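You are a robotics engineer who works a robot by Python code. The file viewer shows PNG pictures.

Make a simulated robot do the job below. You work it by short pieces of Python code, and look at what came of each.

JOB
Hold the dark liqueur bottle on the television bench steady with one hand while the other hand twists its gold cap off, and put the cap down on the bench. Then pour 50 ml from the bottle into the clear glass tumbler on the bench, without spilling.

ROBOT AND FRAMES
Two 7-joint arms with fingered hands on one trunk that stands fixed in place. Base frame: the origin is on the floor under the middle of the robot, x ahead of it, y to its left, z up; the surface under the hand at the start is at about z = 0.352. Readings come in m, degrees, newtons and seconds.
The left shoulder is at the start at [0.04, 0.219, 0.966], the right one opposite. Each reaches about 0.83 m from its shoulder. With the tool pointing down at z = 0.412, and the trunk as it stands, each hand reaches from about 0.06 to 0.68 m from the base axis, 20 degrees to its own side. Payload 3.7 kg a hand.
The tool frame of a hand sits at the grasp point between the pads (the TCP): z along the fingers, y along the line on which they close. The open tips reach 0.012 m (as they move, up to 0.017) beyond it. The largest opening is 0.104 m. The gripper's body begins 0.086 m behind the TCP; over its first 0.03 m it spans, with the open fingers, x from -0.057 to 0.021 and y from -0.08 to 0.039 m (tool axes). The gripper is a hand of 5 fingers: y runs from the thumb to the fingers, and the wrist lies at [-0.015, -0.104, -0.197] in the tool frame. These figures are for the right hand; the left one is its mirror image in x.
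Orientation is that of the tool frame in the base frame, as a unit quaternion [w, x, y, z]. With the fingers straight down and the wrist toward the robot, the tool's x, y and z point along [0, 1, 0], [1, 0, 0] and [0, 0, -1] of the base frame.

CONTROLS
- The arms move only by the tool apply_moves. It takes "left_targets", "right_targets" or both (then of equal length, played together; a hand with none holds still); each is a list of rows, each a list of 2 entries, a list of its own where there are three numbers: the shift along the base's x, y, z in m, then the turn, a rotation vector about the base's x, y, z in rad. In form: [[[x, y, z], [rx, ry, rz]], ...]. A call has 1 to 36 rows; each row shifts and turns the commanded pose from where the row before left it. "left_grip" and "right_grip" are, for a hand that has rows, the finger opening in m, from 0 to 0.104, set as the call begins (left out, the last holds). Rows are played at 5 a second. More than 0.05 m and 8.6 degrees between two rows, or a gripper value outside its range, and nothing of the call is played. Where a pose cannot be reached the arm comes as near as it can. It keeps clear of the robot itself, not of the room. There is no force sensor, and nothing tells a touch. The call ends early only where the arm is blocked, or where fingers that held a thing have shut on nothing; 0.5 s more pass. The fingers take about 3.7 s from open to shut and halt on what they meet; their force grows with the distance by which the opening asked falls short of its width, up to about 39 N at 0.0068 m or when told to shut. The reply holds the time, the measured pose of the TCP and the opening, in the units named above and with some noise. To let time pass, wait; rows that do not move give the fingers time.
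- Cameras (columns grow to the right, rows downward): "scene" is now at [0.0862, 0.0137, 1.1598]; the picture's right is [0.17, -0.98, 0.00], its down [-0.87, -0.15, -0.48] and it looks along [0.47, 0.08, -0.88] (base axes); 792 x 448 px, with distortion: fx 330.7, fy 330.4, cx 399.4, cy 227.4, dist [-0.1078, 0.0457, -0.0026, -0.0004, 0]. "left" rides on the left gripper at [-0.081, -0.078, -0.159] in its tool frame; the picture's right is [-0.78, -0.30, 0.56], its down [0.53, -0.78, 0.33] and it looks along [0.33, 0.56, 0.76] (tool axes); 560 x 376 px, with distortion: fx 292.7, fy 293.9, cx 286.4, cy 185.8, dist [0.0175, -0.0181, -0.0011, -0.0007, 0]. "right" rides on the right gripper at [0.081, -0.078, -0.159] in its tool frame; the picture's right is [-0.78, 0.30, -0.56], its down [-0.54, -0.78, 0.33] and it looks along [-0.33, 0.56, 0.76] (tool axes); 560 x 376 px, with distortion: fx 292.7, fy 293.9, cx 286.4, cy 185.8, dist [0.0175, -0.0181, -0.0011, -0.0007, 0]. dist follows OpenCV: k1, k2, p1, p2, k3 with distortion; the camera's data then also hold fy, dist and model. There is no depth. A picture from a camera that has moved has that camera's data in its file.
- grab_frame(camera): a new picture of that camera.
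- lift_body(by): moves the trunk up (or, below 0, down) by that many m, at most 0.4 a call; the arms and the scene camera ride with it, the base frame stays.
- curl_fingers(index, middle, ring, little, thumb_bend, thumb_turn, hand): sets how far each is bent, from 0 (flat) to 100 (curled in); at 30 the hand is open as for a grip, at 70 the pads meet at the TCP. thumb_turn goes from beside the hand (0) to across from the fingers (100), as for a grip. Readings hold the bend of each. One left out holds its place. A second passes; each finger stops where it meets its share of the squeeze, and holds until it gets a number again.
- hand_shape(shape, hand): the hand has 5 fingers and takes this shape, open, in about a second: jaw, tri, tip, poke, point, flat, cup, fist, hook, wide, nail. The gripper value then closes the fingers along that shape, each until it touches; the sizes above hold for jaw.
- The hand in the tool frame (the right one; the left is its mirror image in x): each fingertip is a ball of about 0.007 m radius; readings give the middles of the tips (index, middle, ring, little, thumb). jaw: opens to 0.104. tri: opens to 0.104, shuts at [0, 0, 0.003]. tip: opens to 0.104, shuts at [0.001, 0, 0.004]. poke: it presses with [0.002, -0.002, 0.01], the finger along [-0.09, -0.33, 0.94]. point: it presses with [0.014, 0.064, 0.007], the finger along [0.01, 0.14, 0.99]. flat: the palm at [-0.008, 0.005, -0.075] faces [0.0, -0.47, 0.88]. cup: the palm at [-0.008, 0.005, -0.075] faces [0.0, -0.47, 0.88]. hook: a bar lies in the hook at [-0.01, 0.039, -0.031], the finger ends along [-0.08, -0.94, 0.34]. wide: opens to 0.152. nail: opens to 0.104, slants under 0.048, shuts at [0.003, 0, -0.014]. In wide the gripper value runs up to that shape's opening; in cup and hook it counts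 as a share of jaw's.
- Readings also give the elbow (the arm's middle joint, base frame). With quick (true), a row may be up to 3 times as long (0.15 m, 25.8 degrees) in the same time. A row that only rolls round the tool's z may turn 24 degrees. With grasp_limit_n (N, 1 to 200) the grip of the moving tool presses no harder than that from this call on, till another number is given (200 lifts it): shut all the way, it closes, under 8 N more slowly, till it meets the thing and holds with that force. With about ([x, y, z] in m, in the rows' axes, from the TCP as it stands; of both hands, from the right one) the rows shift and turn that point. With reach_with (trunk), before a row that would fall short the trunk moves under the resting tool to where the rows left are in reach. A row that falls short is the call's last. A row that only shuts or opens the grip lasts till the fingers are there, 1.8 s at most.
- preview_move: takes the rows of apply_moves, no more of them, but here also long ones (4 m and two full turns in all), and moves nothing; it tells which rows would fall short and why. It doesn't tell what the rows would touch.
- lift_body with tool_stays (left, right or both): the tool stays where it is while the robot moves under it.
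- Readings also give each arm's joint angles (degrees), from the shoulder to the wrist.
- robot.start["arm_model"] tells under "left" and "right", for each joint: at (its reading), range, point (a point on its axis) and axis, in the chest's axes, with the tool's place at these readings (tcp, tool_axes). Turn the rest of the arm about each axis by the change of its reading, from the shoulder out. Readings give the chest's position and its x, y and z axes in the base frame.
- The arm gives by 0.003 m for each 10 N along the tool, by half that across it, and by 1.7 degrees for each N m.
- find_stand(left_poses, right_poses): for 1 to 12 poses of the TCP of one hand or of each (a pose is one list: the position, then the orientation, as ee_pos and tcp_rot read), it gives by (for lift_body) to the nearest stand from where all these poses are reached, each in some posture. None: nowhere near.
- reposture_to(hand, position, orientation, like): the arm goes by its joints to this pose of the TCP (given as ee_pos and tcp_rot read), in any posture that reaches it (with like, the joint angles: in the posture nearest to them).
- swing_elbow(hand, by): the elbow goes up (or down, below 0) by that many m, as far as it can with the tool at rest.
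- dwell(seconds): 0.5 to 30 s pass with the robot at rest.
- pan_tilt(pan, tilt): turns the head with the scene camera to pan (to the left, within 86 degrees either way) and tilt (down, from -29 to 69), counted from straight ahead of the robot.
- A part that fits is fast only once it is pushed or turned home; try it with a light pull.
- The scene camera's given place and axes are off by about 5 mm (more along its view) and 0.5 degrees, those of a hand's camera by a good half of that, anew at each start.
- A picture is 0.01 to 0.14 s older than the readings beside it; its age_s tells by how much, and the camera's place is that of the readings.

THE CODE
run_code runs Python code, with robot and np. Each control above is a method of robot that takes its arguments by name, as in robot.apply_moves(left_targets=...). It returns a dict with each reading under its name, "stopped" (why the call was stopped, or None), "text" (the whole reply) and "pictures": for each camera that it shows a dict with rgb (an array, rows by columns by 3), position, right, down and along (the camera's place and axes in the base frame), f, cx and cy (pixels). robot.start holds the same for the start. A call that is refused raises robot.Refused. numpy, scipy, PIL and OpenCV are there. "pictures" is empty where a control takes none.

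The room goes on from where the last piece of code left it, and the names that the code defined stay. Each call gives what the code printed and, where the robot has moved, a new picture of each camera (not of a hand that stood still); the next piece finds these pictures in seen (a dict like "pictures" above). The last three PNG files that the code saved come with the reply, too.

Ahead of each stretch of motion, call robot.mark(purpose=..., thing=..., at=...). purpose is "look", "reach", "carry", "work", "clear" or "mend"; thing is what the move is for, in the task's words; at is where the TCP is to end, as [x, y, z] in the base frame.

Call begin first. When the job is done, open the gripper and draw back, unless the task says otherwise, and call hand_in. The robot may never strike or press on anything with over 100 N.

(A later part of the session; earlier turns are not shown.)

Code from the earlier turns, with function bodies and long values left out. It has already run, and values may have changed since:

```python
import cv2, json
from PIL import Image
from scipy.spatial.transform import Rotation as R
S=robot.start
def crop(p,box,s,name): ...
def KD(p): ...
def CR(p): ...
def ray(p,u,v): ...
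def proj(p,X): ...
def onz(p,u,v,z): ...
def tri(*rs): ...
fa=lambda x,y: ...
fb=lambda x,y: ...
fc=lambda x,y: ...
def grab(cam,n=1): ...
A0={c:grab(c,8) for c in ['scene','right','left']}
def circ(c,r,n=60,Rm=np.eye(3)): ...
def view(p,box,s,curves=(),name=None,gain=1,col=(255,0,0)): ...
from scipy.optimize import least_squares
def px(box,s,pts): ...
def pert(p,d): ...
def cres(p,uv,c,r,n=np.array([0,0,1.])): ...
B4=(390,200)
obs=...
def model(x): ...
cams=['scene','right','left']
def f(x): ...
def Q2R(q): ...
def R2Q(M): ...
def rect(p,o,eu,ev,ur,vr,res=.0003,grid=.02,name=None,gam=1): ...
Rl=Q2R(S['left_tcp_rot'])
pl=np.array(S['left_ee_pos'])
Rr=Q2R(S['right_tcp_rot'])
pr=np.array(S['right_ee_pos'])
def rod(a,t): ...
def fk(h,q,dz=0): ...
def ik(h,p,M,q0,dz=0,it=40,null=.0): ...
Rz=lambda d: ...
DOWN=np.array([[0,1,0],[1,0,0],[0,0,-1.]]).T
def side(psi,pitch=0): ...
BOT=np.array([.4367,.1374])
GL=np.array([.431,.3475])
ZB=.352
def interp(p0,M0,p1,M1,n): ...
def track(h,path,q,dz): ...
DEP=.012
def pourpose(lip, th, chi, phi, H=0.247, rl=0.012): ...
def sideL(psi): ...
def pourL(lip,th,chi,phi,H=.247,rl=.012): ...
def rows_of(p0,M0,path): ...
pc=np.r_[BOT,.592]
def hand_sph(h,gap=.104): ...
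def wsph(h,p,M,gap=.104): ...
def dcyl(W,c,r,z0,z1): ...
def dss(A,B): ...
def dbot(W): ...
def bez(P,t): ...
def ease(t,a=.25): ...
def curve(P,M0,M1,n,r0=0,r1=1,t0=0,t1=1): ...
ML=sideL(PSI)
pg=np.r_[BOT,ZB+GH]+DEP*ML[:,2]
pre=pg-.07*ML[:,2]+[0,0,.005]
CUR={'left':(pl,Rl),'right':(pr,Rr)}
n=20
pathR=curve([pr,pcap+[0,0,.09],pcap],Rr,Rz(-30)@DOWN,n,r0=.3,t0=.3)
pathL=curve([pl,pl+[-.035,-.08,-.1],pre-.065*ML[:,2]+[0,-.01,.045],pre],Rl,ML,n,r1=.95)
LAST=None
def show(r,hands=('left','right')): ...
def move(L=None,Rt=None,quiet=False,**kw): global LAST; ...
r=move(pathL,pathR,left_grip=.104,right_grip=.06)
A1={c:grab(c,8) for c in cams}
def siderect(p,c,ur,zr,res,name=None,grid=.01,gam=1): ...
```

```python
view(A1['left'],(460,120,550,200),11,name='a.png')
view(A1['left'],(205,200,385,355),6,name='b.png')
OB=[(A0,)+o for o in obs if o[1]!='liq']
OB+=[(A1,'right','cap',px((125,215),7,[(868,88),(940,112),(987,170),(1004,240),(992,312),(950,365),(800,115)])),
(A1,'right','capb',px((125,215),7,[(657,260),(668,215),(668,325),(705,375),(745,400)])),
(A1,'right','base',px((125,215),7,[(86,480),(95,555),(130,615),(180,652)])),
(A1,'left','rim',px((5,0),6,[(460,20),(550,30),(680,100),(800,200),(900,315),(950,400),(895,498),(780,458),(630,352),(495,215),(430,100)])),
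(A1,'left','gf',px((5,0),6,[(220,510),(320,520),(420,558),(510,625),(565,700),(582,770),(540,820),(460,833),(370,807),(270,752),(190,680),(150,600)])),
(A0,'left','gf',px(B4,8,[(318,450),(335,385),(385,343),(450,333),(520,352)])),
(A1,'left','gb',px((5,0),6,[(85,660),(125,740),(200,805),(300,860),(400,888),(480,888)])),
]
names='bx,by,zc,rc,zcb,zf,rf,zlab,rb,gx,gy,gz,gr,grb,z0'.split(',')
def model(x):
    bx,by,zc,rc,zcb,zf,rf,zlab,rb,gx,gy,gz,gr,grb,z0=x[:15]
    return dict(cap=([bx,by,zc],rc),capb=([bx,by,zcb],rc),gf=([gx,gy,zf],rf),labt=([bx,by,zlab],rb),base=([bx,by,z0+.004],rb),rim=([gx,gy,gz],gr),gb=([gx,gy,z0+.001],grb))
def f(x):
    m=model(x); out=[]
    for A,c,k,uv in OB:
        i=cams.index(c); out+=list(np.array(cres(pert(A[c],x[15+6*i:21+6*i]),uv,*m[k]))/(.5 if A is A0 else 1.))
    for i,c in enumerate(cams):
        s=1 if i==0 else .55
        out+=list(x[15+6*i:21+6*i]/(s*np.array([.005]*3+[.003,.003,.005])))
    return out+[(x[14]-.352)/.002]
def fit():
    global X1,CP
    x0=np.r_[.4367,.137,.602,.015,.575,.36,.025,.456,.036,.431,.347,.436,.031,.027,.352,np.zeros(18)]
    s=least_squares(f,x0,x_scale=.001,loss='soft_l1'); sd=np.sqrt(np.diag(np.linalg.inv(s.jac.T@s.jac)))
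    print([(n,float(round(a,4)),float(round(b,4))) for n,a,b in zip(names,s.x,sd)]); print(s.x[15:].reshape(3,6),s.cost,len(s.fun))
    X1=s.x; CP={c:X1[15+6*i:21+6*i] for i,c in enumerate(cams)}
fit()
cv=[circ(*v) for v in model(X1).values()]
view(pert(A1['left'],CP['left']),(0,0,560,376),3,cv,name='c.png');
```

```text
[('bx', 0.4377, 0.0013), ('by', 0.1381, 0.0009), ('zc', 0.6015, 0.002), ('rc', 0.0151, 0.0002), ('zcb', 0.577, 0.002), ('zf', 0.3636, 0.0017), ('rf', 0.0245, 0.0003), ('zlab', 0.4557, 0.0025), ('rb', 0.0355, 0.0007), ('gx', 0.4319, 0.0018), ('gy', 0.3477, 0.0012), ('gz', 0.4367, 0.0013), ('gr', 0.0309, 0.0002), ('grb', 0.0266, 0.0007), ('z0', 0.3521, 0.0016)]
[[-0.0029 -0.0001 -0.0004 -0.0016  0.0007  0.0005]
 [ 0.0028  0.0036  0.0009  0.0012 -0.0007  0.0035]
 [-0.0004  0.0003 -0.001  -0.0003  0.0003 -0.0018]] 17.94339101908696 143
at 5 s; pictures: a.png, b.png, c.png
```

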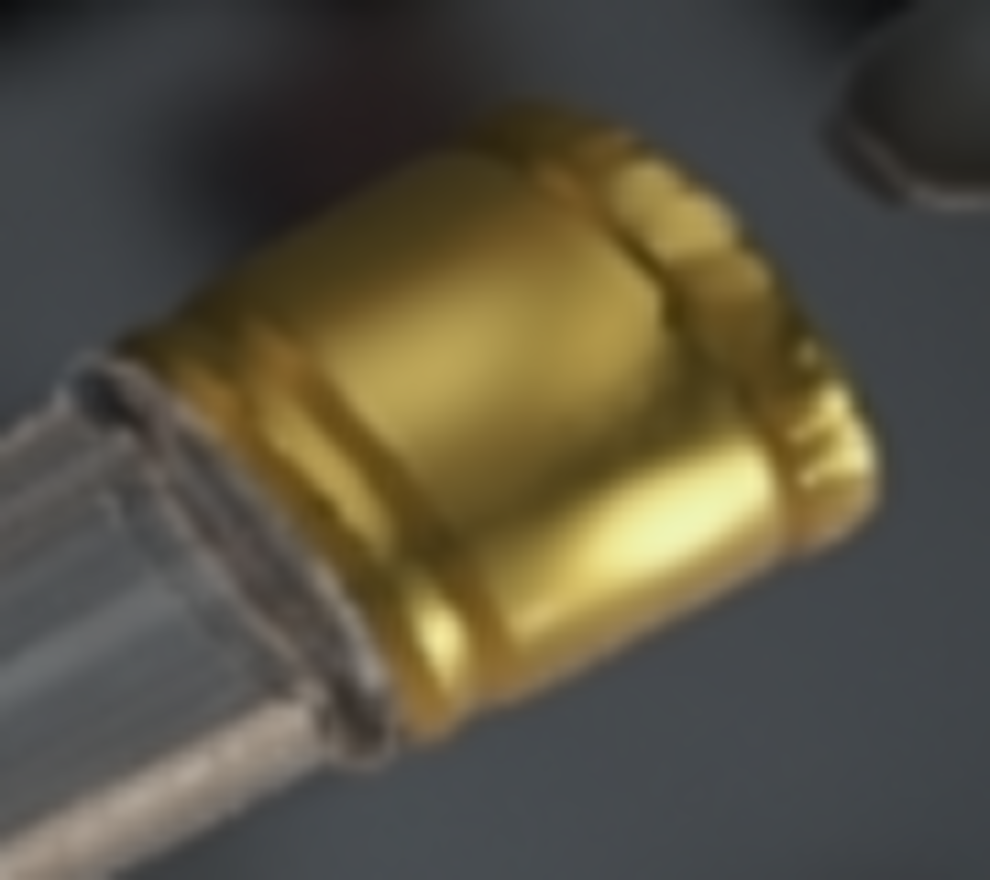

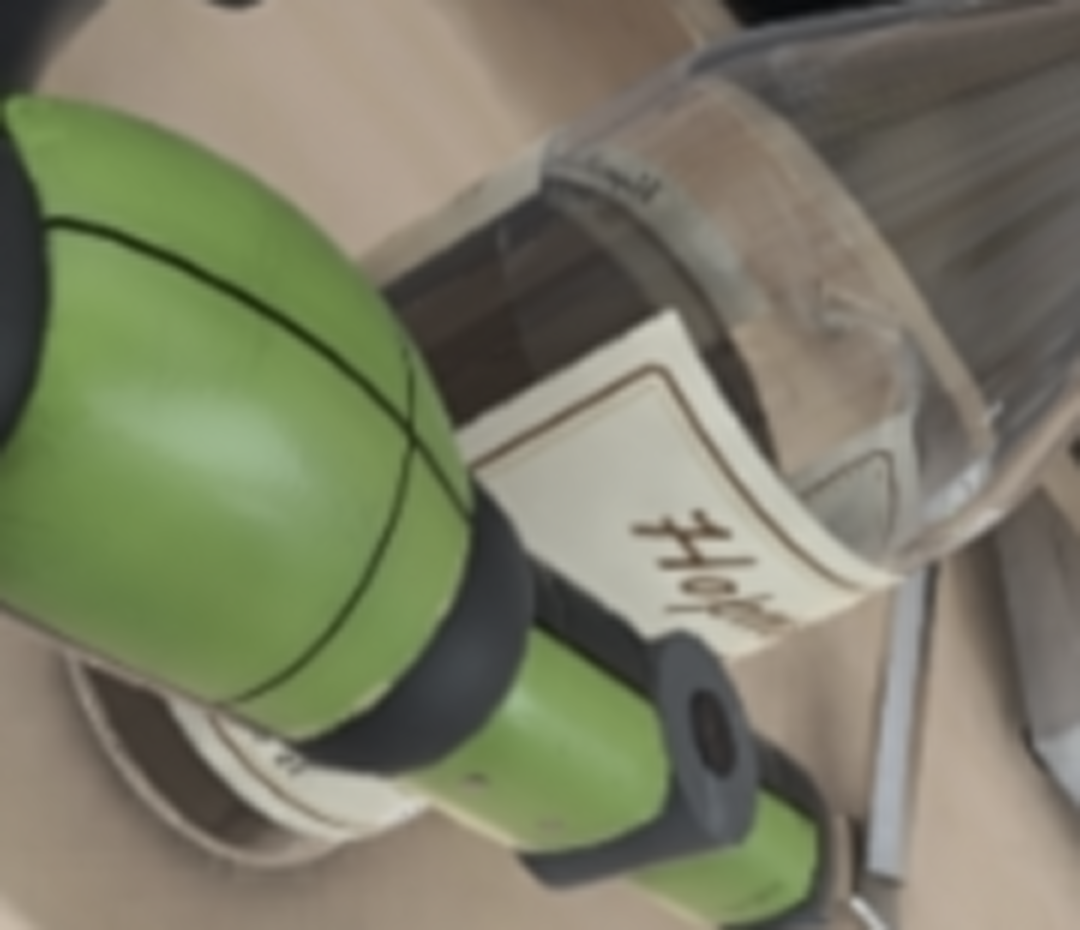

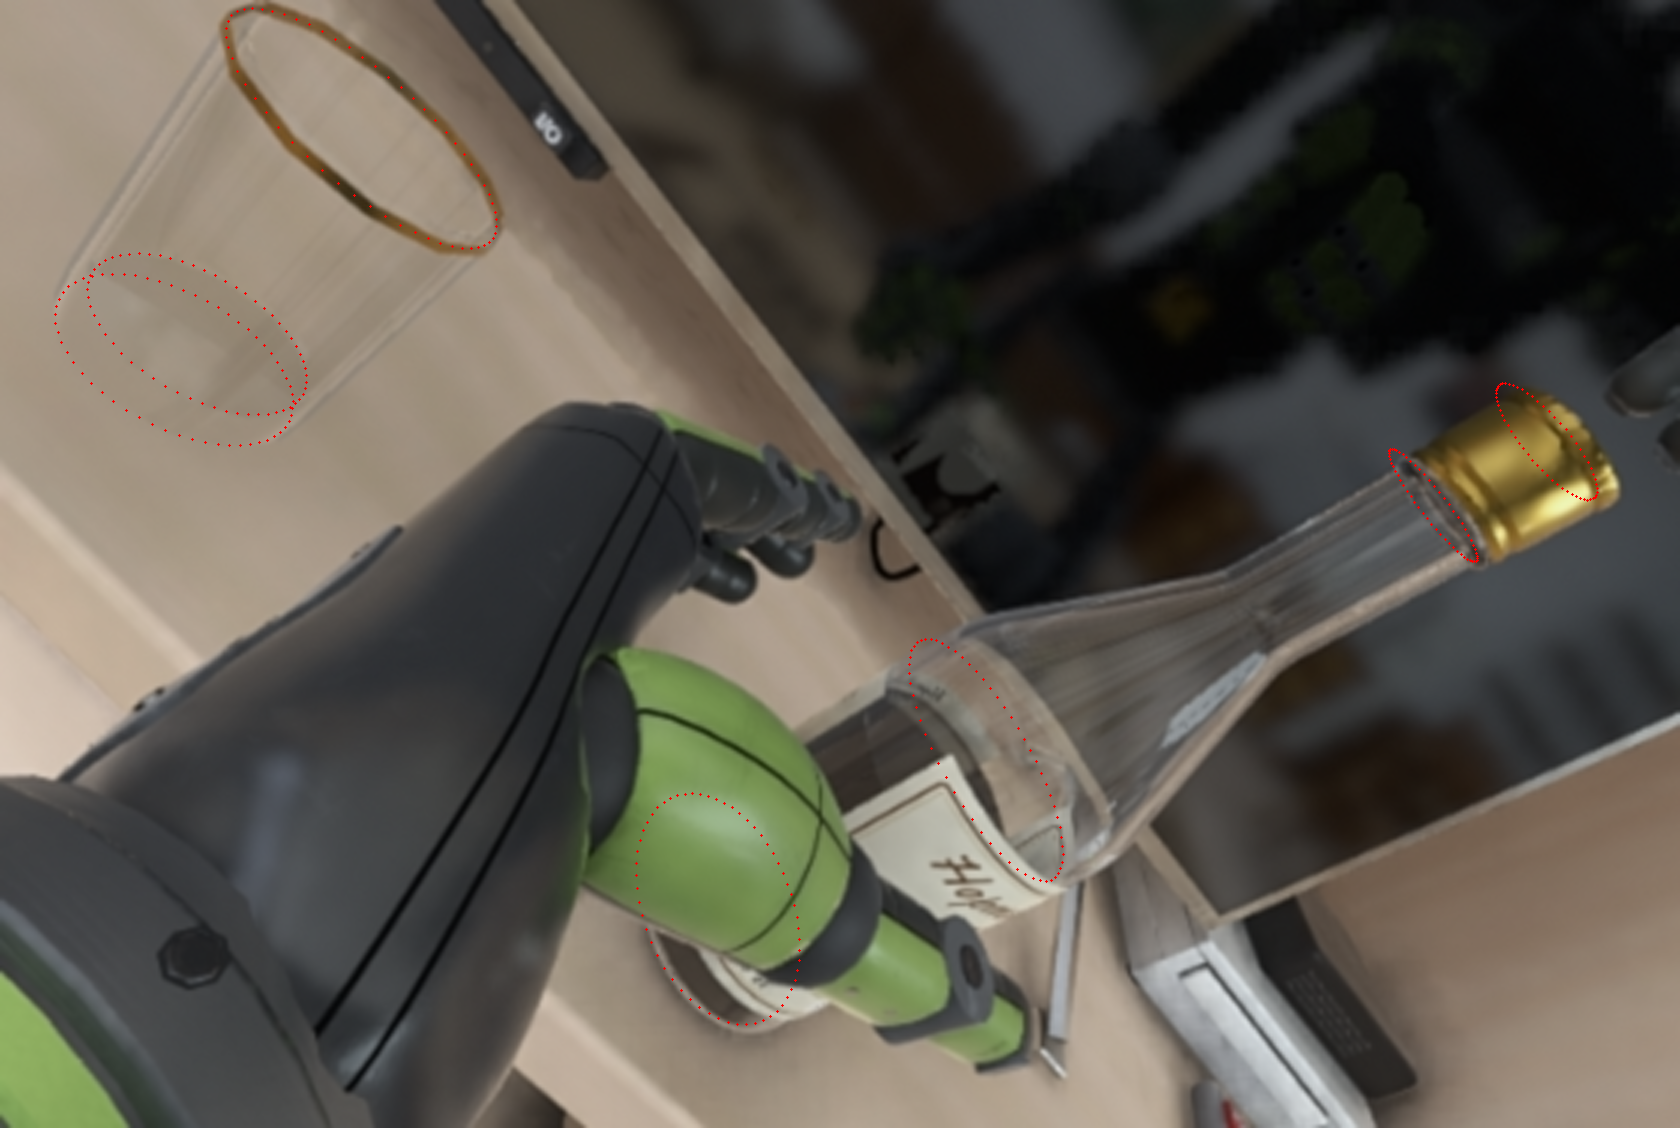

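```python
OB+=[(A1,'left','cap',px((460,120),11,[(545,100),(620,128),(720,205),(800,315),(865,420)])),
(A1,'left','capb',px((460,120),11,[(125,347),(190,410),(280,490),(350,590),(390,680),(400,735)])),
(A1,'left','base',px((205,200),6,[(80,720),(140,805),(220,858),(290,868)]))]
# image-space residual, safe for flat views
def cres(p,uv,c,r,Rm=np.eye(3)):
    w=proj(p,circ(c,r,121,Rm)); a=w[:-1]; d=w[1:]-a; out=[]
    for q in uv:
        t=np.clip(((q-a)*d).sum(1)/(d*d).sum(1),0,1); e=q-a-t[:,None]*d; i=np.argmin((e*e).sum(1))
        out.append(np.linalg.norm(e[i])*np.sign(d[i,0]*e[i,1]-d[i,1]*e[i,0]))
    return out
fit()
BOT=X1[:2].copy(); GL=X1[9:11].copy(); GH=.086
pg=np.r_[BOT,ZB+GH]+DEP*ML[:,2]
assert np.linalg.norm(BOT-[.437,.137])<.004
robot.mark(purpose='reach',thing='liqueur bottle',at=[float(v) for v in pg])
r=move(curve([pre,pg-.035*ML[:,2],pg],ML,ML,7))
```

```text
[('bx', 0.4375, 0.0012), ('by', 0.1375, 0.0008), ('zc', 0.6034, 0.0009), ('rc', 0.0151, 0.0002), ('zcb', 0.5781, 0.0009), ('zf', 0.3633, 0.0016), ('rf', 0.0245, 0.0003), ('zlab', 0.4582, 0.0026), ('rb', 0.0355, 0.0006), ('gx', 0.4337, 0.0014), ('gy', 0.3481, 0.0011), ('gz', 0.4364, 0.0013), ('gr', 0.0308, 0.0002), ('grb', 0.0266, 0.0005), ('z0', 0.3518, 0.0015)]
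[[-0.0025  0.0006  0.0029 -0.0017  0.0006 -0.0002]
 [ 0.0031  0.0034  0.0001  0.0025 -0.0008  0.0025]
 [ 0.      0.0005 -0.0008 -0.0007 -0.0005  0.    ]] 23.377340884655645 158
t 7.1 stopped None chest [-0.0002, 0.0004, 0.9704]
left [0.4442 0.129  0.4378] err mm [-1.4  0.4 -0.2] deg [-0.04  0.11 -0.16] gap 0.1036 q [-1.5, -2.2, 1.7, 44.1, 162.5, -48.2, -80.4]
right [0.4346 0.1362 0.6375] err mm [-2.1 -1.2 -2.5] deg [-0.08 -0.31  0.26] gap 0.0597 q [72.6, -15.5, -98.0, 74.2, -137.4, 102.2, -59.7]
at 7 s; pictures: scene, left
```

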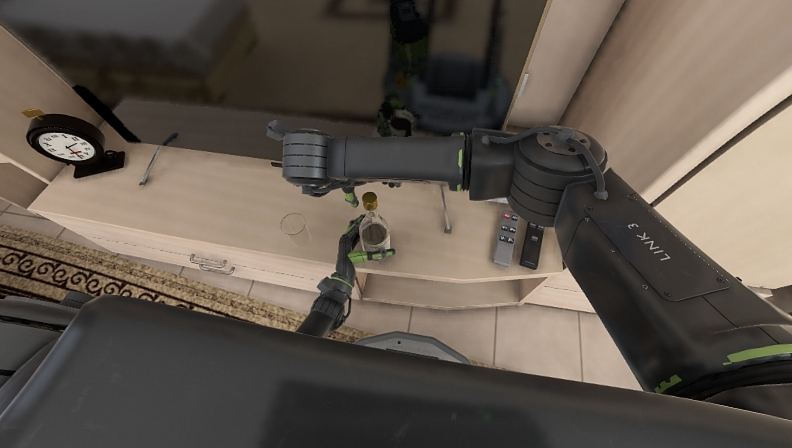

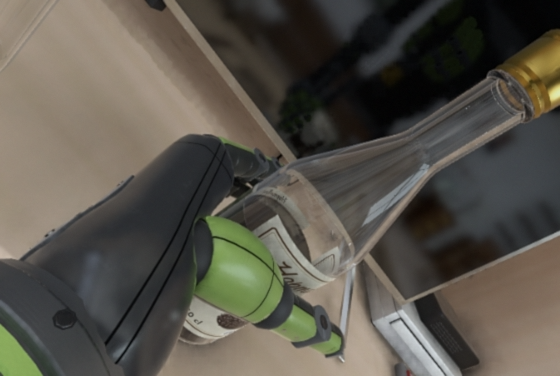

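```python
def G(c,n=4): return pert(grab(c,n),CP[c])
A2={c:G(c) for c in cams}
cv=[circ(*v) for k,v in model(X1).items() if k in('cap','capb','base')]
view(A2['right'],(90,180,300,360),5,cv,name='a.png')
siderect(A2['left'],BOT,(-.07,.07),(-.03,.29),.0003,'b.png');
```

```text
at 7 s; pictures: a.png, b.png
```

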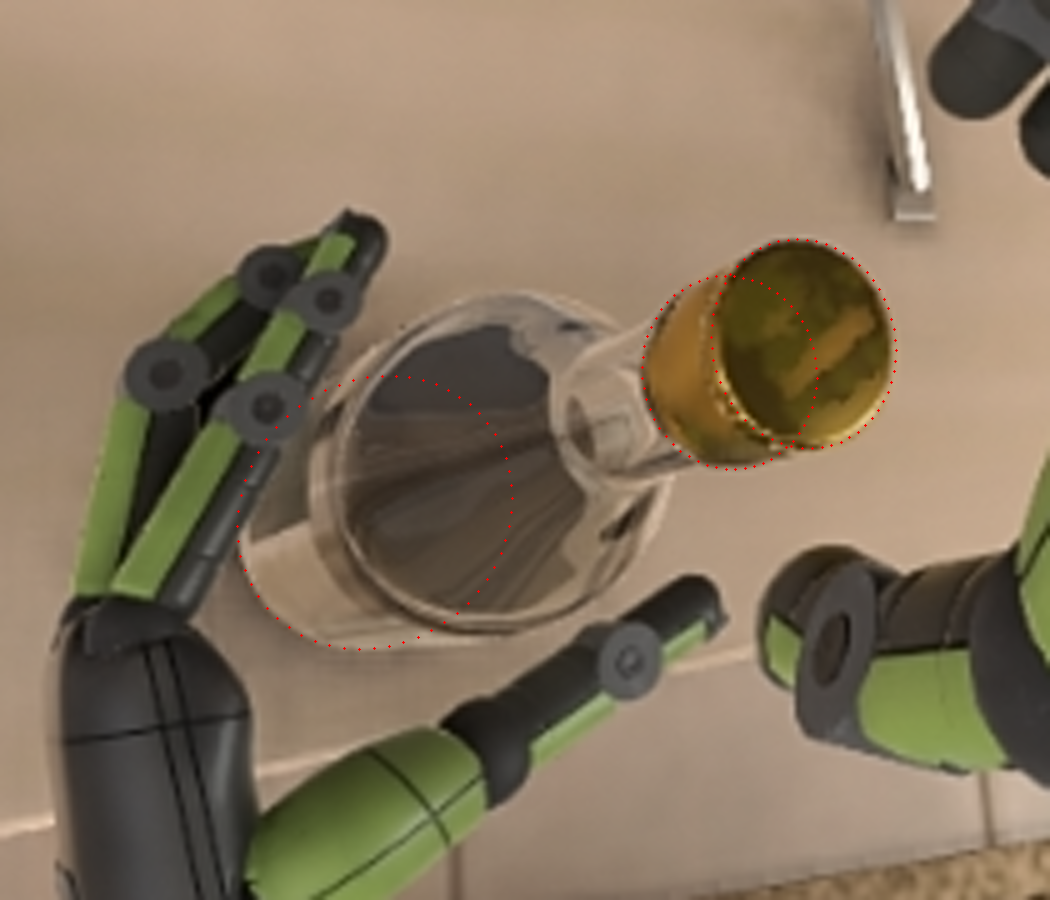

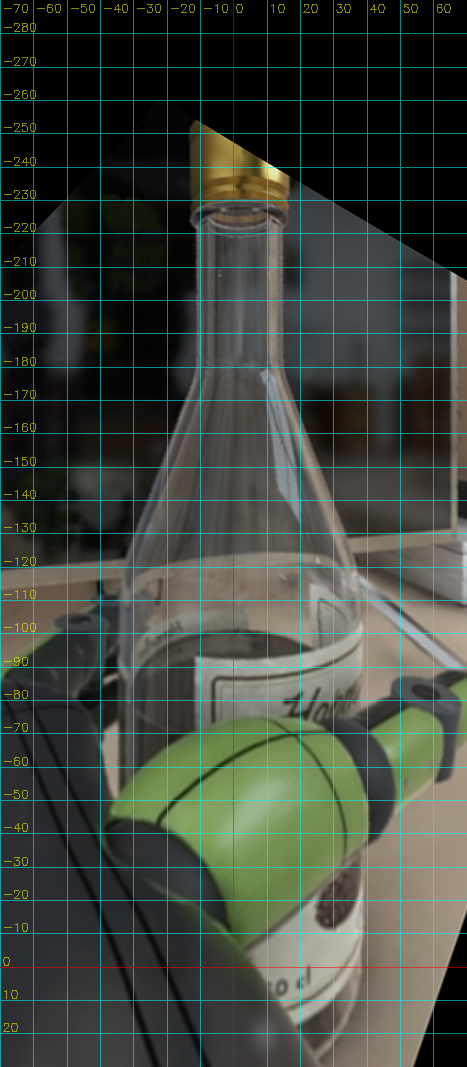

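```python
pL=np.array(LAST['left_ee_pos']); MLm=Q2R(LAST['left_tcp_rot'])
im=rect(A2['right'],pL+[0,0,.003],MLm[:,1],MLm[:,2],(-.1,.1),(-.13,.05),res=.0002)
bc=(np.r_[BOT,pL[2]]-pL)@MLm; print(bc)
cv2.circle(im,(int((bc[1]+.1)/.0002),int((bc[2]+.13)/.0002)),int(.0355/.0002),(255,0,0),1); Image.fromarray(im).save('a.png')
print(LAST['text'])
```

```text
[ 0.      0.0007 -0.0108]
t: 7.1
left_ee_pos: [0.4442, 0.129, 0.4378]
left_tcp_rot: [0.645, 0.288, 0.646, -0.289]
left_finger_gap: 0.1036
left_shape: jaw
left_bend: [30.0, 30.0, 30.0, 30.0, 30.0, 97.0]
left_fingertips: [[-0.0062, 0.0578, 0.0032], [0.0108, 0.059, 0.004], [0.0279, 0.0601, 0.0], [0.0421, 0.0568, -0.019], [0.0, -0.0591, 0.0013]]
left_joint angles: [-1.5, -2.2, 1.7, 44.1, 162.5, -48.2, -80.4]
left_elbow: [0.0531, 0.21, 0.6494]
right_ee_pos: [0.4346, 0.1362, 0.6375]
right_tcp_rot: [0.002, 0.865, 0.502, 0.002]
right_finger_gap: 0.0597
right_shape: jaw
right_bend: [47.0, 47.0, 47.0, 46.0, 48.0, 100.0]
right_fingertips: [[0.0062, 0.0363, 0.0042], [-0.0116, 0.0367, 0.0025], [-0.0272, 0.0381, 0.0007], [-0.0426, 0.0388, -0.0113], [0.0003, -0.0375, 0.0029]]
right_joint angles: [72.6, -15.5, -98.0, 74.2, -137.4, 102.2, -59.7]
right_elbow: [0.3276, -0.1138, 0.8763]
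left joints allow a turn about the tool's z of: [10.0, -160.0]
trunk travel left (down, up): [-0.203, 0.268]
chest position: [-0.0002, 0.0004, 0.9704]
chest axes: [[1.0, 0.0, -0.0005], [0.0, 1.0, -0.0012], [0.0005, 0.0012, 1.0]]
head pan, tilt: [10.0, 61.6]
at 7 s; pictures: a.png
```

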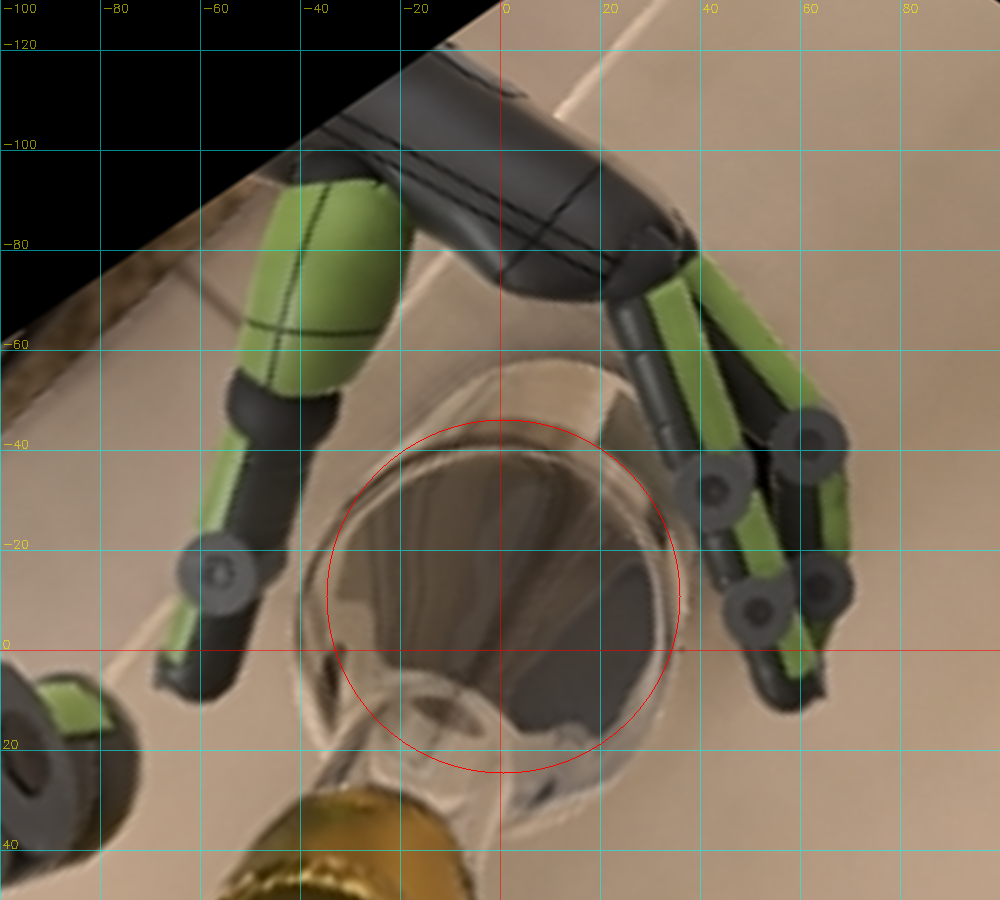

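```python
r=move([CUR['left']],left_grip=0.0)
print(r['text'])
def topview(name='a.png'):
    a=G('right'); pL=np.array(LAST['left_ee_pos']); MLm=Q2R(LAST['left_tcp_rot'])
    im=rect(a,pL+[0,0,.003],MLm[:,1],MLm[:,2],(-.1,.1),(-.13,.05),res=.0002)
    bc=(np.r_[BOT,pL[2]]-pL)@MLm
    cv2.circle(im,(int((bc[1]+.1)/.0002),int((bc[2]+.13)/.0002)),int(.0355/.0002),(255,0,0),1); Image.fromarray(im).save(name)
topview()
A3={c:G(c) for c in cams}
view(A3['right'],(90,180,300,360),5,cv,name='b.png')
siderect(A3['left'],BOT,(-.07,.07),(-.03,.29),.0003,'c.png');
```

```text
t 9.4 stopped None chest [-0.0001, 0.0003, 0.9704]
left [0.4443 0.1287 0.4381] err mm [-1.3  0.1  0.1] deg [ 0.12 -0.14 -0.24] gap 0.0501 q [-1.5, -2.2, 1.7, 44.0, 162.4, -48.5, -80.6]
right [0.4347 0.136  0.6373] err mm [-2.  -1.4 -2.7] deg [ 0.02 -0.26  0.26] gap 0.0597 q [72.6, -15.5, -98.0, 74.2, -137.4, 102.2, -59.7]
t: 9.4
left_ee_pos: [0.4443, 0.1287, 0.4381]
left_tcp_rot: [0.646, 0.29, 0.645, -0.288]
left_finger_gap: 0.0501
left_shape: jaw
left_bend: [48.0, 48.0, 47.0, 46.0, 55.0, 99.0]
left_fingertips: [[-0.006, 0.0363, 0.0051], [0.0111, 0.0358, 0.0042], [0.0273, 0.0379, -0.0002], [0.0433, 0.0414, -0.0116], [-0.0012, -0.036, 0.0035]]
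left_joint angles: [-1.5, -2.2, 1.7, 44.0, 162.4, -48.5, -80.6]
left_elbow: [0.0531, 0.21, 0.6494]
right_ee_pos: [0.4347, 0.136, 0.6373]
right_tcp_rot: [0.001, 0.865, 0.502, 0.002]
right_finger_gap: 0.0597
right_shape: jaw
right_bend: [47.0, 47.0, 47.0, 46.0, 48.0, 100.0]
right_fingertips: [[0.0062, 0.0363, 0.0042], [-0.0116, 0.0367, 0.0025], [-0.0272, 0.0381, 0.0007], [-0.0426, 0.0388, -0.0113], [0.0003, -0.0375, 0.0029]]
right_joint angles: [72.6, -15.5, -98.0, 74.2, -137.4, 102.2, -59.7]
right_elbow: [0.3276, -0.1138, 0.8763]
left joints allow a turn about the tool's z of: [10.0, -160.0]
trunk travel left (down, up): [-0.203, 0.268]
chest position: [-0.0001, 0.0003, 0.9704]
chest axes: [[1.0, -0.0001, -0.0006], [0.0001, 1.0, -0.0012], [0.0006, 0.0012, 1.0]]
head pan, tilt: [10.0, 61.6]
at 9 s; pictures: scene, left, a.png, b.png, c.png
```

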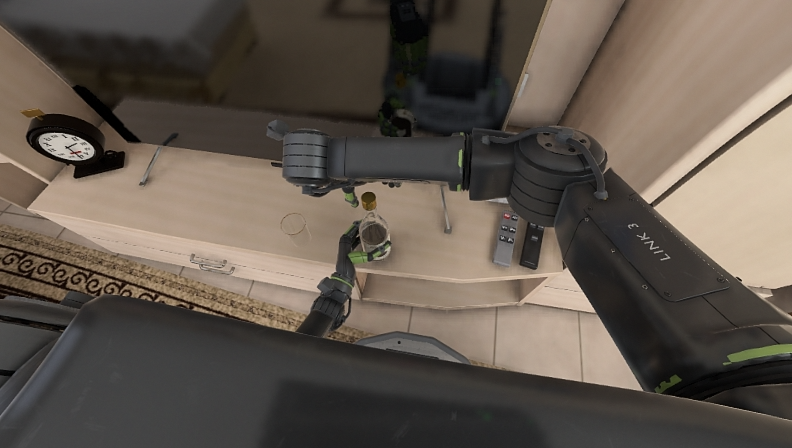

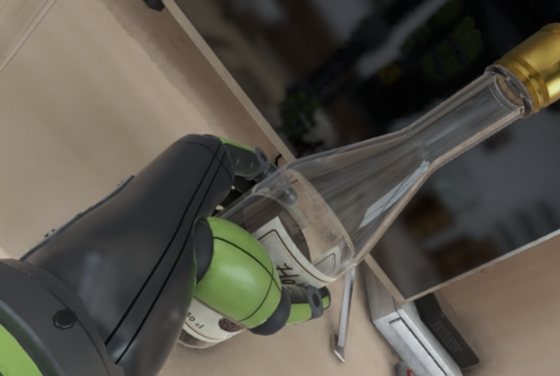

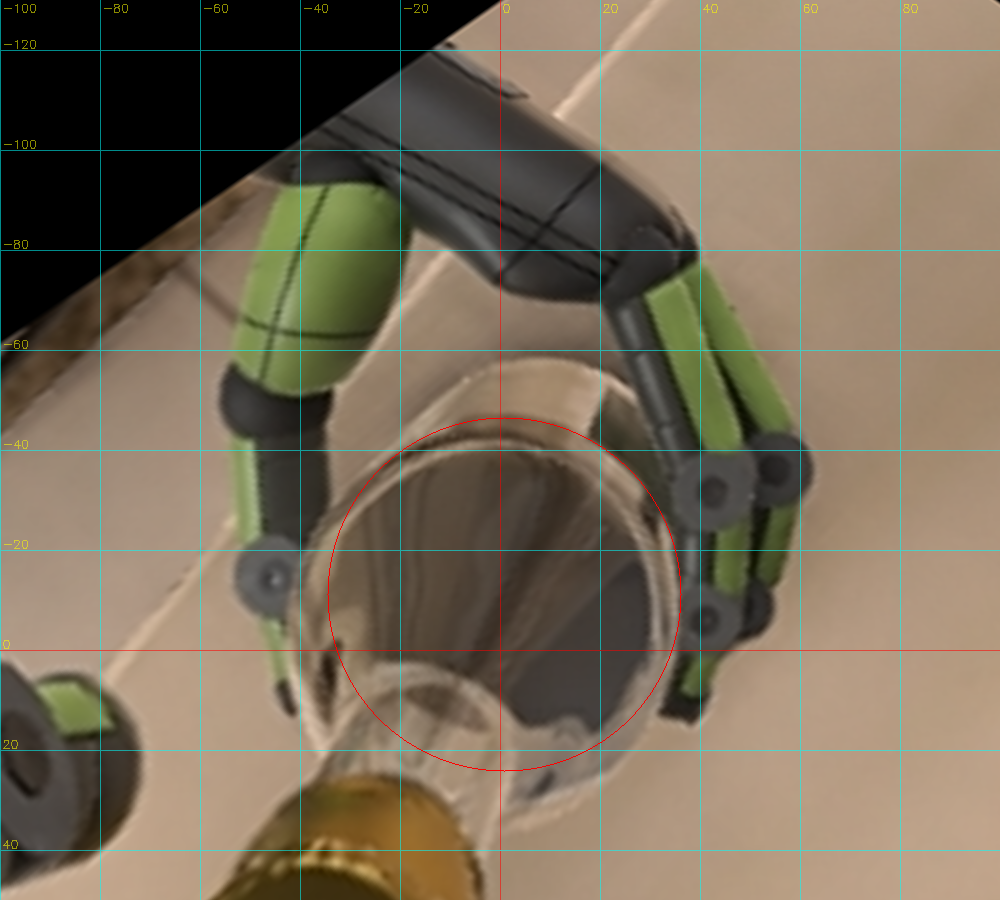

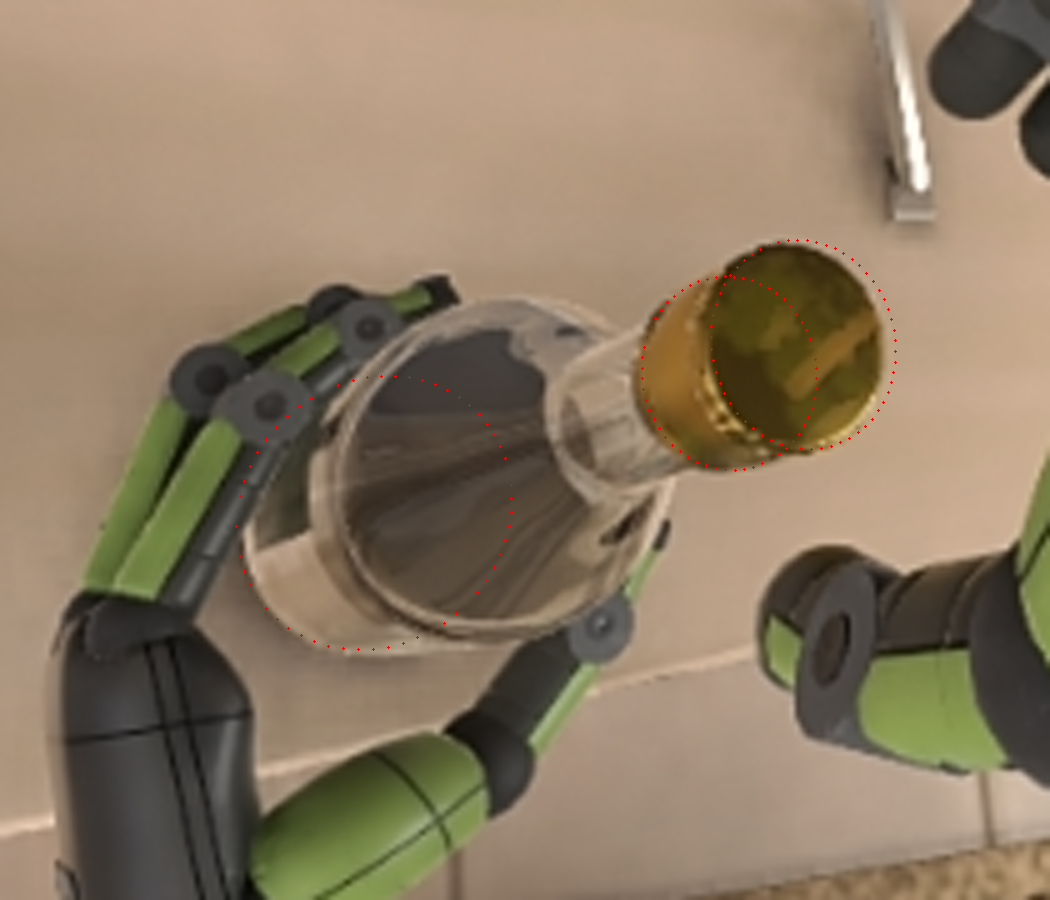

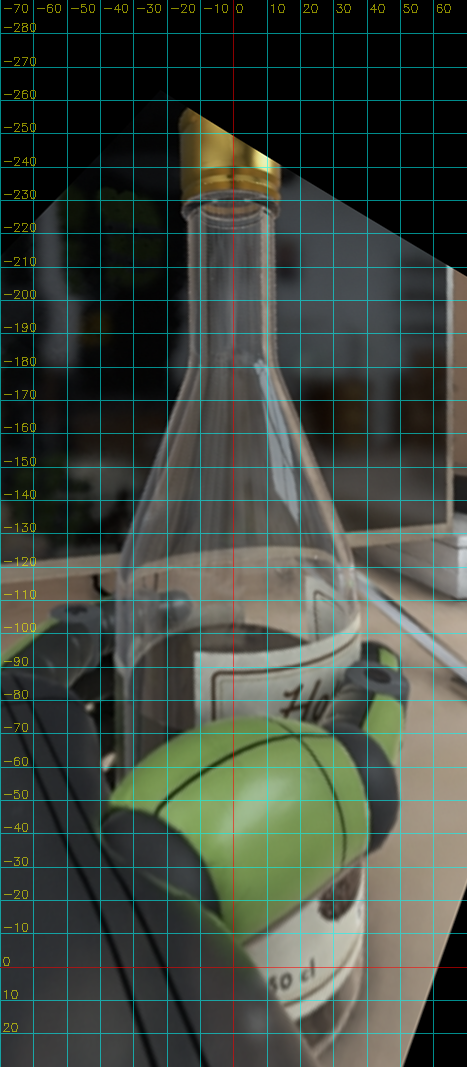

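```python
def fitcirc(items,c0,r,Rm=np.eye(3)):
    s=least_squares(lambda x:np.concatenate([cres(p,uv,x+Rm[:,2]*dzz,r,Rm) for p,uv,dzz in items]),c0,x_scale=.001); return s.x,np.abs(s.fun).max()
uvR=px((90,180),5,[(790,243),(840,260),(872,298),(882,345),(874,395),(843,436),(740,264)])
# left camera: cap centre from the rectified view
p=A3['left']; d=np.r_[BOT-p['position'][:2],0]; d/=np.linalg.norm(d); eu=np.array([d[1],-d[0],0])
Xl=np.r_[BOT,ZB+.2288]-.0012*eu
cT=least_squares(lambda x:cres(A3['right'],uvR,np.r_[x,.6045],.015),BOT).x
print(cT,Xl)
CAP=np.array([cT[0],(cT[1]+Xl[1])/2]); print(CAP)
ZG=.596
OFF=np.array([.001,.0007,.0015])
def cappose(yaw,z=ZG):
    M=Rz(yaw)@DOWN; return np.r_[CAP,z]+M@[.0015,0,0]+OFF,M
robot.mark(purpose='reach',thing='gold cap',at=[float(v) for v in cappose(-33)[0]])
r=robot.hand_shape(shape='tri',hand='right'); print(r['right_fingertips'],r['right_finger_gap'])
p1,M1=cappose(-33)
r=move(None,curve([CUR['right'][0],p1],CUR['right'][1],M1,7),right_grip=.05)
print(r['text'])
```

```text
[0.4369 0.1402] [0.4379 0.1386 0.5808]
[0.4369 0.1394]
[[0.0081, 0.0554, 0.004], [-0.0093, 0.0586, 0.004], [-0.0252, -0.0063, -0.0503], [-0.0369, -0.0088, -0.056], [0.0002, -0.0588, 0.0026]] 0.0977
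t 12.2 stopped None chest [-0.0001, 0.0004, 0.9704]
left [0.4443 0.1289 0.4381] err mm [-1.3  0.3  0.1] deg [ 0.26 -0.21 -0.24] gap 0.0487 q [-1.5, -2.2, 1.7, 44.0, 162.4, -48.5, -80.7]
right [0.4371 0.1411 0.5967] err mm [-1.7 -0.3 -0.8] deg [-0.1  -0.05  0.23] gap 0.0499 q [68.4, -18.3, -101.1, 66.2, -138.8, 98.1, -58.1]
t: 12.2
left_ee_pos: [0.4443, 0.1289, 0.4381]
left_tcp_rot: [0.646, 0.291, 0.645, -0.287]
left_finger_gap: 0.0487
left_shape: jaw
left_bend: [48.0, 48.0, 47.0, 44.0, 55.0, 99.0]
left_fingertips: [[-0.006, 0.0363, 0.0051], [0.0111, 0.0358, 0.0042], [0.0278, 0.0368, 0.0002], [0.0436, 0.0418, -0.0124], [-0.0012, -0.0357, 0.0026]]
left_joint angles: [-1.5, -2.2, 1.7, 44.0, 162.4, -48.5, -80.7]
left_elbow: [0.0531, 0.21, 0.6494]
right_ee_pos: [0.4371, 0.1411, 0.5967]
right_tcp_rot: [0.001, 0.878, 0.479, 0.0]
right_finger_gap: 0.0499
right_shape: tri
right_bend: [51.0, 51.0, 95.0, 96.0, 50.0, 100.0]
right_fingertips: [[0.0089, 0.0319, 0.0041], [-0.0094, 0.0311, 0.0043], [-0.0248, -0.0082, -0.0549], [-0.0363, -0.0083, -0.0622], [0.0009, -0.0328, 0.0031]]
right_joint angles: [68.4, -18.3, -101.1, 66.2, -138.8, 98.1, -58.1]
right_elbow: [0.3119, -0.1012, 0.8548]
right joints allow a turn about the tool's z of: [10.0, -100.0]
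trunk travel left (down, up): [-0.203, 0.268]
chest position: [-0.0001, 0.0004, 0.9704]
chest axes: [[1.0, 0.0, -0.0005], [0.0, 1.0, -0.0012], [0.0005, 0.0012, 1.0]]
head pan, tilt: [10.0, 61.6]
at 12 s; pictures: scene, right
```

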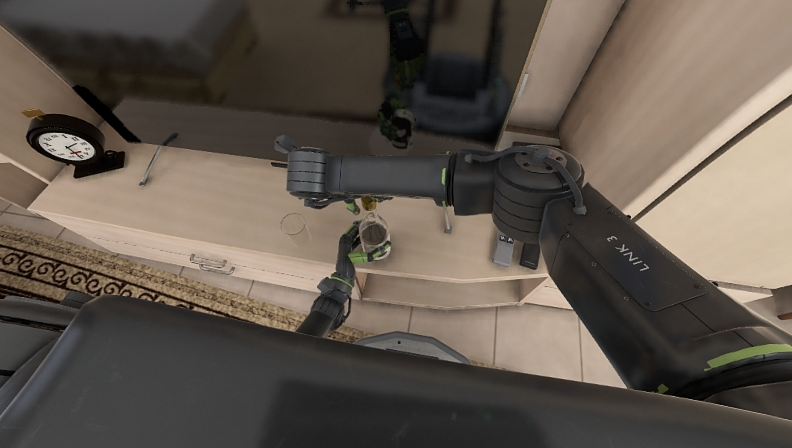

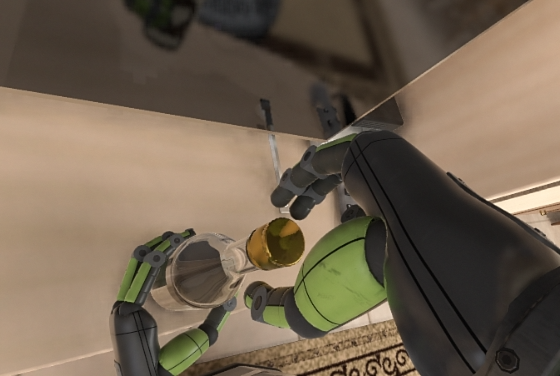

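```python
A4={c:G(c) for c in cams}
def tips(r,h):
    return np.array(r[h+'_ee_pos'])+np.array(r[h+'_fingertips'])@Q2R(r[h+'_tcp_rot']).T
def ball(p,c,r=.007):
    d=c-p['position']; d/=np.linalg.norm(d); a=np.cross(d,[0,0,1.]); a/=np.linalg.norm(a); return circ(c,r,24,np.c_[a,np.cross(d,a),d])
T=tips(LAST,'right')[[0,1,4]]
cvc=[circ(np.r_[CAP,.6045],.015),circ(np.r_[CAP,.579],.015)]
view(A4['right'],(215,170,335,330),7,cvc+[ball(A4['right'],t) for t in T],name='a.png')
view(A4['scene'],(335,175,405,235),14,cvc+[ball(A4['scene'],t) for t in T],name='b.png')
def cappose(yaw,z=ZG):
    return np.r_[CAP,z]+OFF,Rz(yaw)@DOWN
OFF=np.array([.0012,.0004,.0005])
path=[cappose(a) for a in np.arange(-28,110,5)]
print(robot.preview_move(right_targets=rows_of(*CUR['right'],path))['text'])
Q,E=track('right',path,LAST['right_joint angles'],0); print(np.c_[np.arange(-28,110,5),Q.round(),E*1000][::2])
```

```text
right hand would fall short: row 27 (row 27: joint 3, 5 at its end (1 is at the shoulder); short by 0.002 m and 5.0 degrees; another posture of the arm reaches the last pose; with reach_with the robot looks for a place from which the rows are in reach)
right fingertips at the last pose, as now bent (base frame): [[0.418, 0.167, 0.591], [0.436, 0.173, 0.591], [0.463, 0.139, 0.65], [0.473, 0.142, 0.657], [0.446, 0.108, 0.592]]
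[[ -28.       74.      -18.     -107.       70.     -132.       93.      -57.        0.0008]
 [ -18.       79.      -16.     -112.       75.     -130.       86.      -60.        0.0004]
 [  -8.       81.      -13.     -114.       80.     -132.       80.      -65.        0.0002]
 [   2.       82.      -10.     -114.       84.     -135.       74.      -72.        0.0003]
 [  12.       82.       -7.     -114.       86.     -137.       68.      -80.        0.0004]
 [  22.       81.       -3.     -113.       88.     -139.       62.      -89.        0.0005]
 [  32.       81.       -0.     -112.       89.     -139.       55.      -99.        0.0007]
 [  42.       80.        2.     -111.       89.     -137.       49.     -112.        0.0008]
 [  52.       81.        4.     -111.       87.     -131.       41.     -125.        0.0005]
 [  62.       83.        3.     -114.       85.     -120.       33.     -141.        0.0014]
 [  72.       86.        2.     -118.       81.     -102.       26.     -163.        0.0144]
 [  82.       79.        4.     -107.       77.      -90.       33.     -170.      112.4357]
 [  92.       69.        3.      -91.       69.      -90.       48.     -170.      227.3885]
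 [ 102.       64.       -2.      -80.       59.      -90.       60.     -170.      323.1755]]
at 12 s; pictures: scene, a.png, b.png
```

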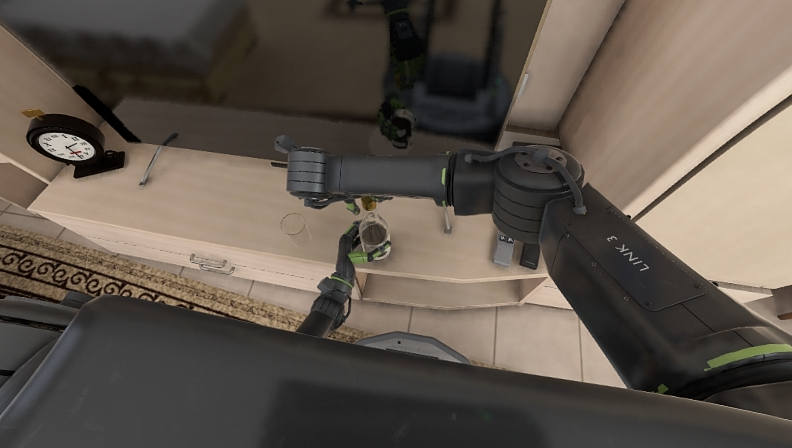

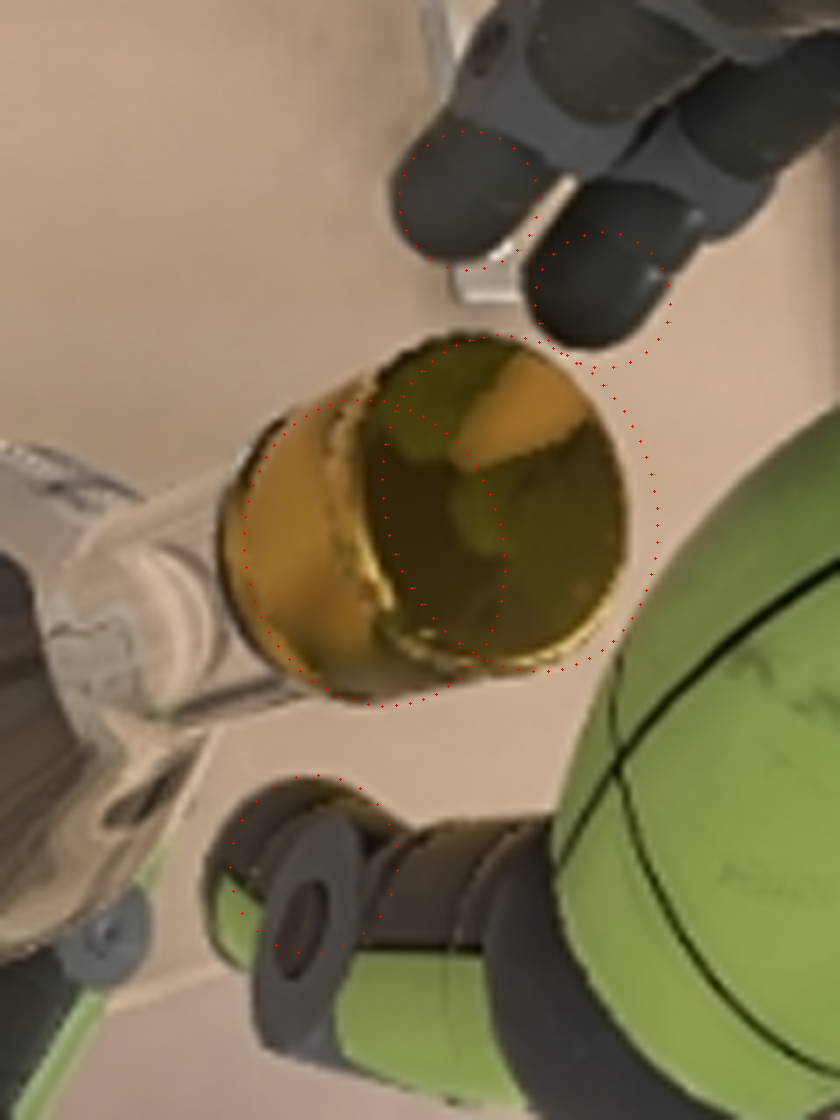

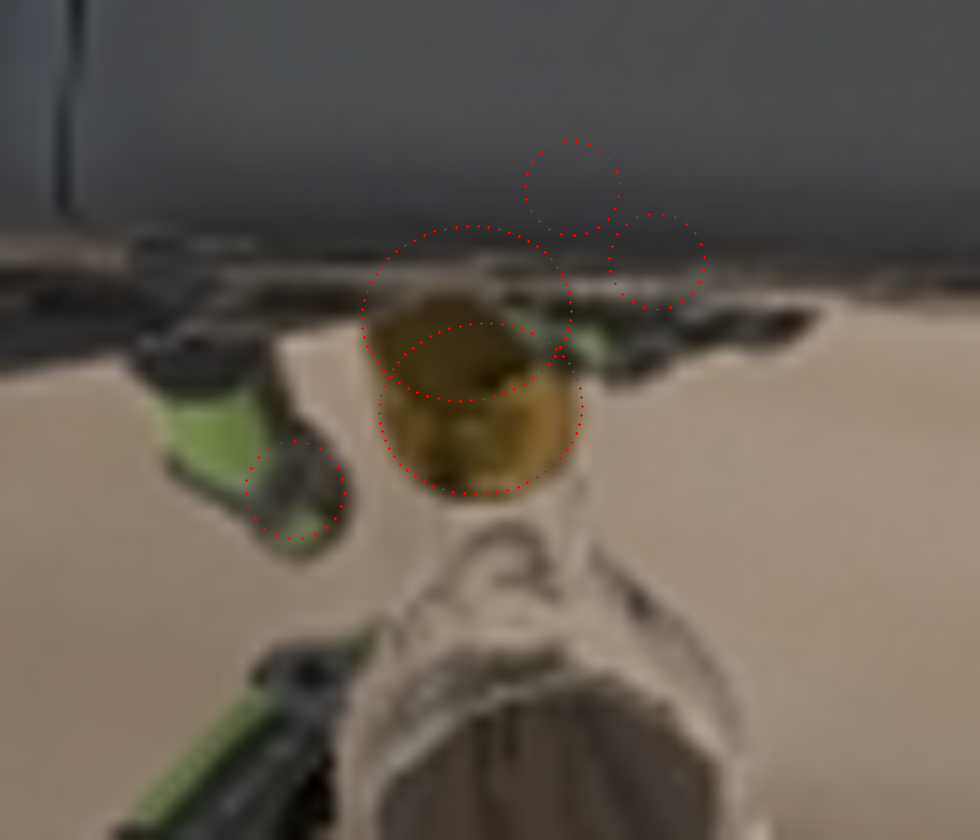

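```python
PIV=np.array([.438,.141,.5965])
robot.mark(purpose='work',thing='gold cap',at=[float(v) for v in PIV])
r=move(None,[CUR['right']],right_grip=0.0); print(r['right_fingertips'])
A5={c:G(c) for c in cams}
def stroke(a0,a1,p0,p1,n):
    return [(p0+(p1-p0)*ease(t,.15),Rz(a0+(a1-a0)*ease(t,.15))@DOWN) for t in np.linspace(0,1,n+1)[1:]]
if .015<r['right_finger_gap']<.034:
    r=move(None,stroke(-33,77,CUR['right'][0],PIV+[0,0,.0015],17)); print(r['right_fingertips'],r['right_elbow'])
A6={c:G(c) for c in cams}
Image.fromarray(np.hstack([siderect(a['left'],BOT,(-.045,.045),(.06,.27),.0002) for a in (A4,A5,A6)])).save('a.png')
```

```text
t 14.1 stopped None chest [-0.0002, 0.0003, 0.9704]
left [0.4441 0.1288 0.4382] err mm [-1.5  0.2  0.2] deg [-0.    0.   -0.27] gap 0.0487 q [-1.6, -2.2, 1.7, 44.2, 162.4, -48.3, -80.6]
right [0.4371 0.141  0.5965] err mm [-1.7 -0.4 -1. ] deg [0.1  0.05 0.49] gap 0.0206 q [68.4, -18.3, -101.2, 66.2, -138.8, 98.1, -58.1]
[[0.0091, 0.0167, 0.0047], [-0.01, 0.0185, 0.0042], [-0.0254, -0.0074, -0.0615], [-0.0363, -0.0084, -0.0651], [0.0014, -0.0196, 0.002]]
t 17.5 stopped stopped in row 11 (right hand): the held thing left the tool; the commanded pose is now the measured one chest [0.0014, 0.0018, 0.969]
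left [0.4426 0.1234 0.4405] err mm [-3.  -5.2  2.5] deg [ 1.75 -1.05 -0.16] gap 0.0483 q [-2.1, -2.8, 2.1, 45.2, 161.9, -48.5, -82.4]
right [0.4387 0.1445 0.5998] err mm [0.7 3.5 1.8] deg [  0.41  -0.52 -42.28] gap 0.0 q [90.5, -5.5, -124.1, 88.9, -136.1, 45.4, -89.6]
t: 17.5
left_ee_pos: [0.4426, 0.1234, 0.4405]
left_tcp_rot: [0.647, 0.301, 0.644, -0.276]
left_finger_gap: 0.0483
left_shape: jaw
left_bend: [49.0, 49.0, 48.0, 44.0, 58.0, 100.0]
left_fingertips: [[-0.0057, 0.0341, 0.0045], [0.0103, 0.0347, 0.0043], [0.0268, 0.0367, -0.0007], [0.0432, 0.0427, -0.012], [0.0005, -0.0391, 0.0018]]
left_joint angles: [-2.1, -2.8, 2.1, 45.2, 161.9, -48.5, -82.4]
left_elbow: [0.0482, 0.2053, 0.6454]
right_ee_pos: [0.4387, 0.1445, 0.5998]
right_tcp_rot: [0.004, 0.464, 0.886, 0.004]
right_finger_gap: 0.0
right_shape: tri
right_bend: [73.0, 73.0, 97.0, 99.0, 80.0, 100.0]
right_fingertips: [[0.008, -0.0011, 0.0008], [-0.0096, 0.0011, -0.0001], [-0.0253, -0.0068, -0.0587], [-0.0361, -0.0082, -0.0646], [-0.0002, 0.0144, -0.006]]
right_joint angles: [90.5, -5.5, -124.1, 88.9, -136.1, 45.4, -89.6]
right_elbow: [0.3562, -0.1716, 0.9556]
right joints allow a turn about the tool's z of: [70.0, -30.0]
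trunk travel left (down, up): [-0.202, 0.27]
chest position: [0.0014, 0.0018, 0.969]
chest axes: [[1.0, 0.0002, -0.0006], [-0.0002, 1.0, -0.001], [0.0006, 0.001, 1.0]]
head pan, tilt: [10.0, 61.6]
stopped in row 11 (right hand): the held thing left the tool; the commanded pose is now the measured one
[[0.008, -0.0011, 0.0008], [-0.0096, 0.0011, -0.0001], [-0.0253, -0.0068, -0.0587], [-0.0361, -0.0082, -0.0646], [-0.0002, 0.0144, -0.006]] [0.3562, -0.1716, 0.9556]
at 17 s; pictures: scene, right, left, a.png
```

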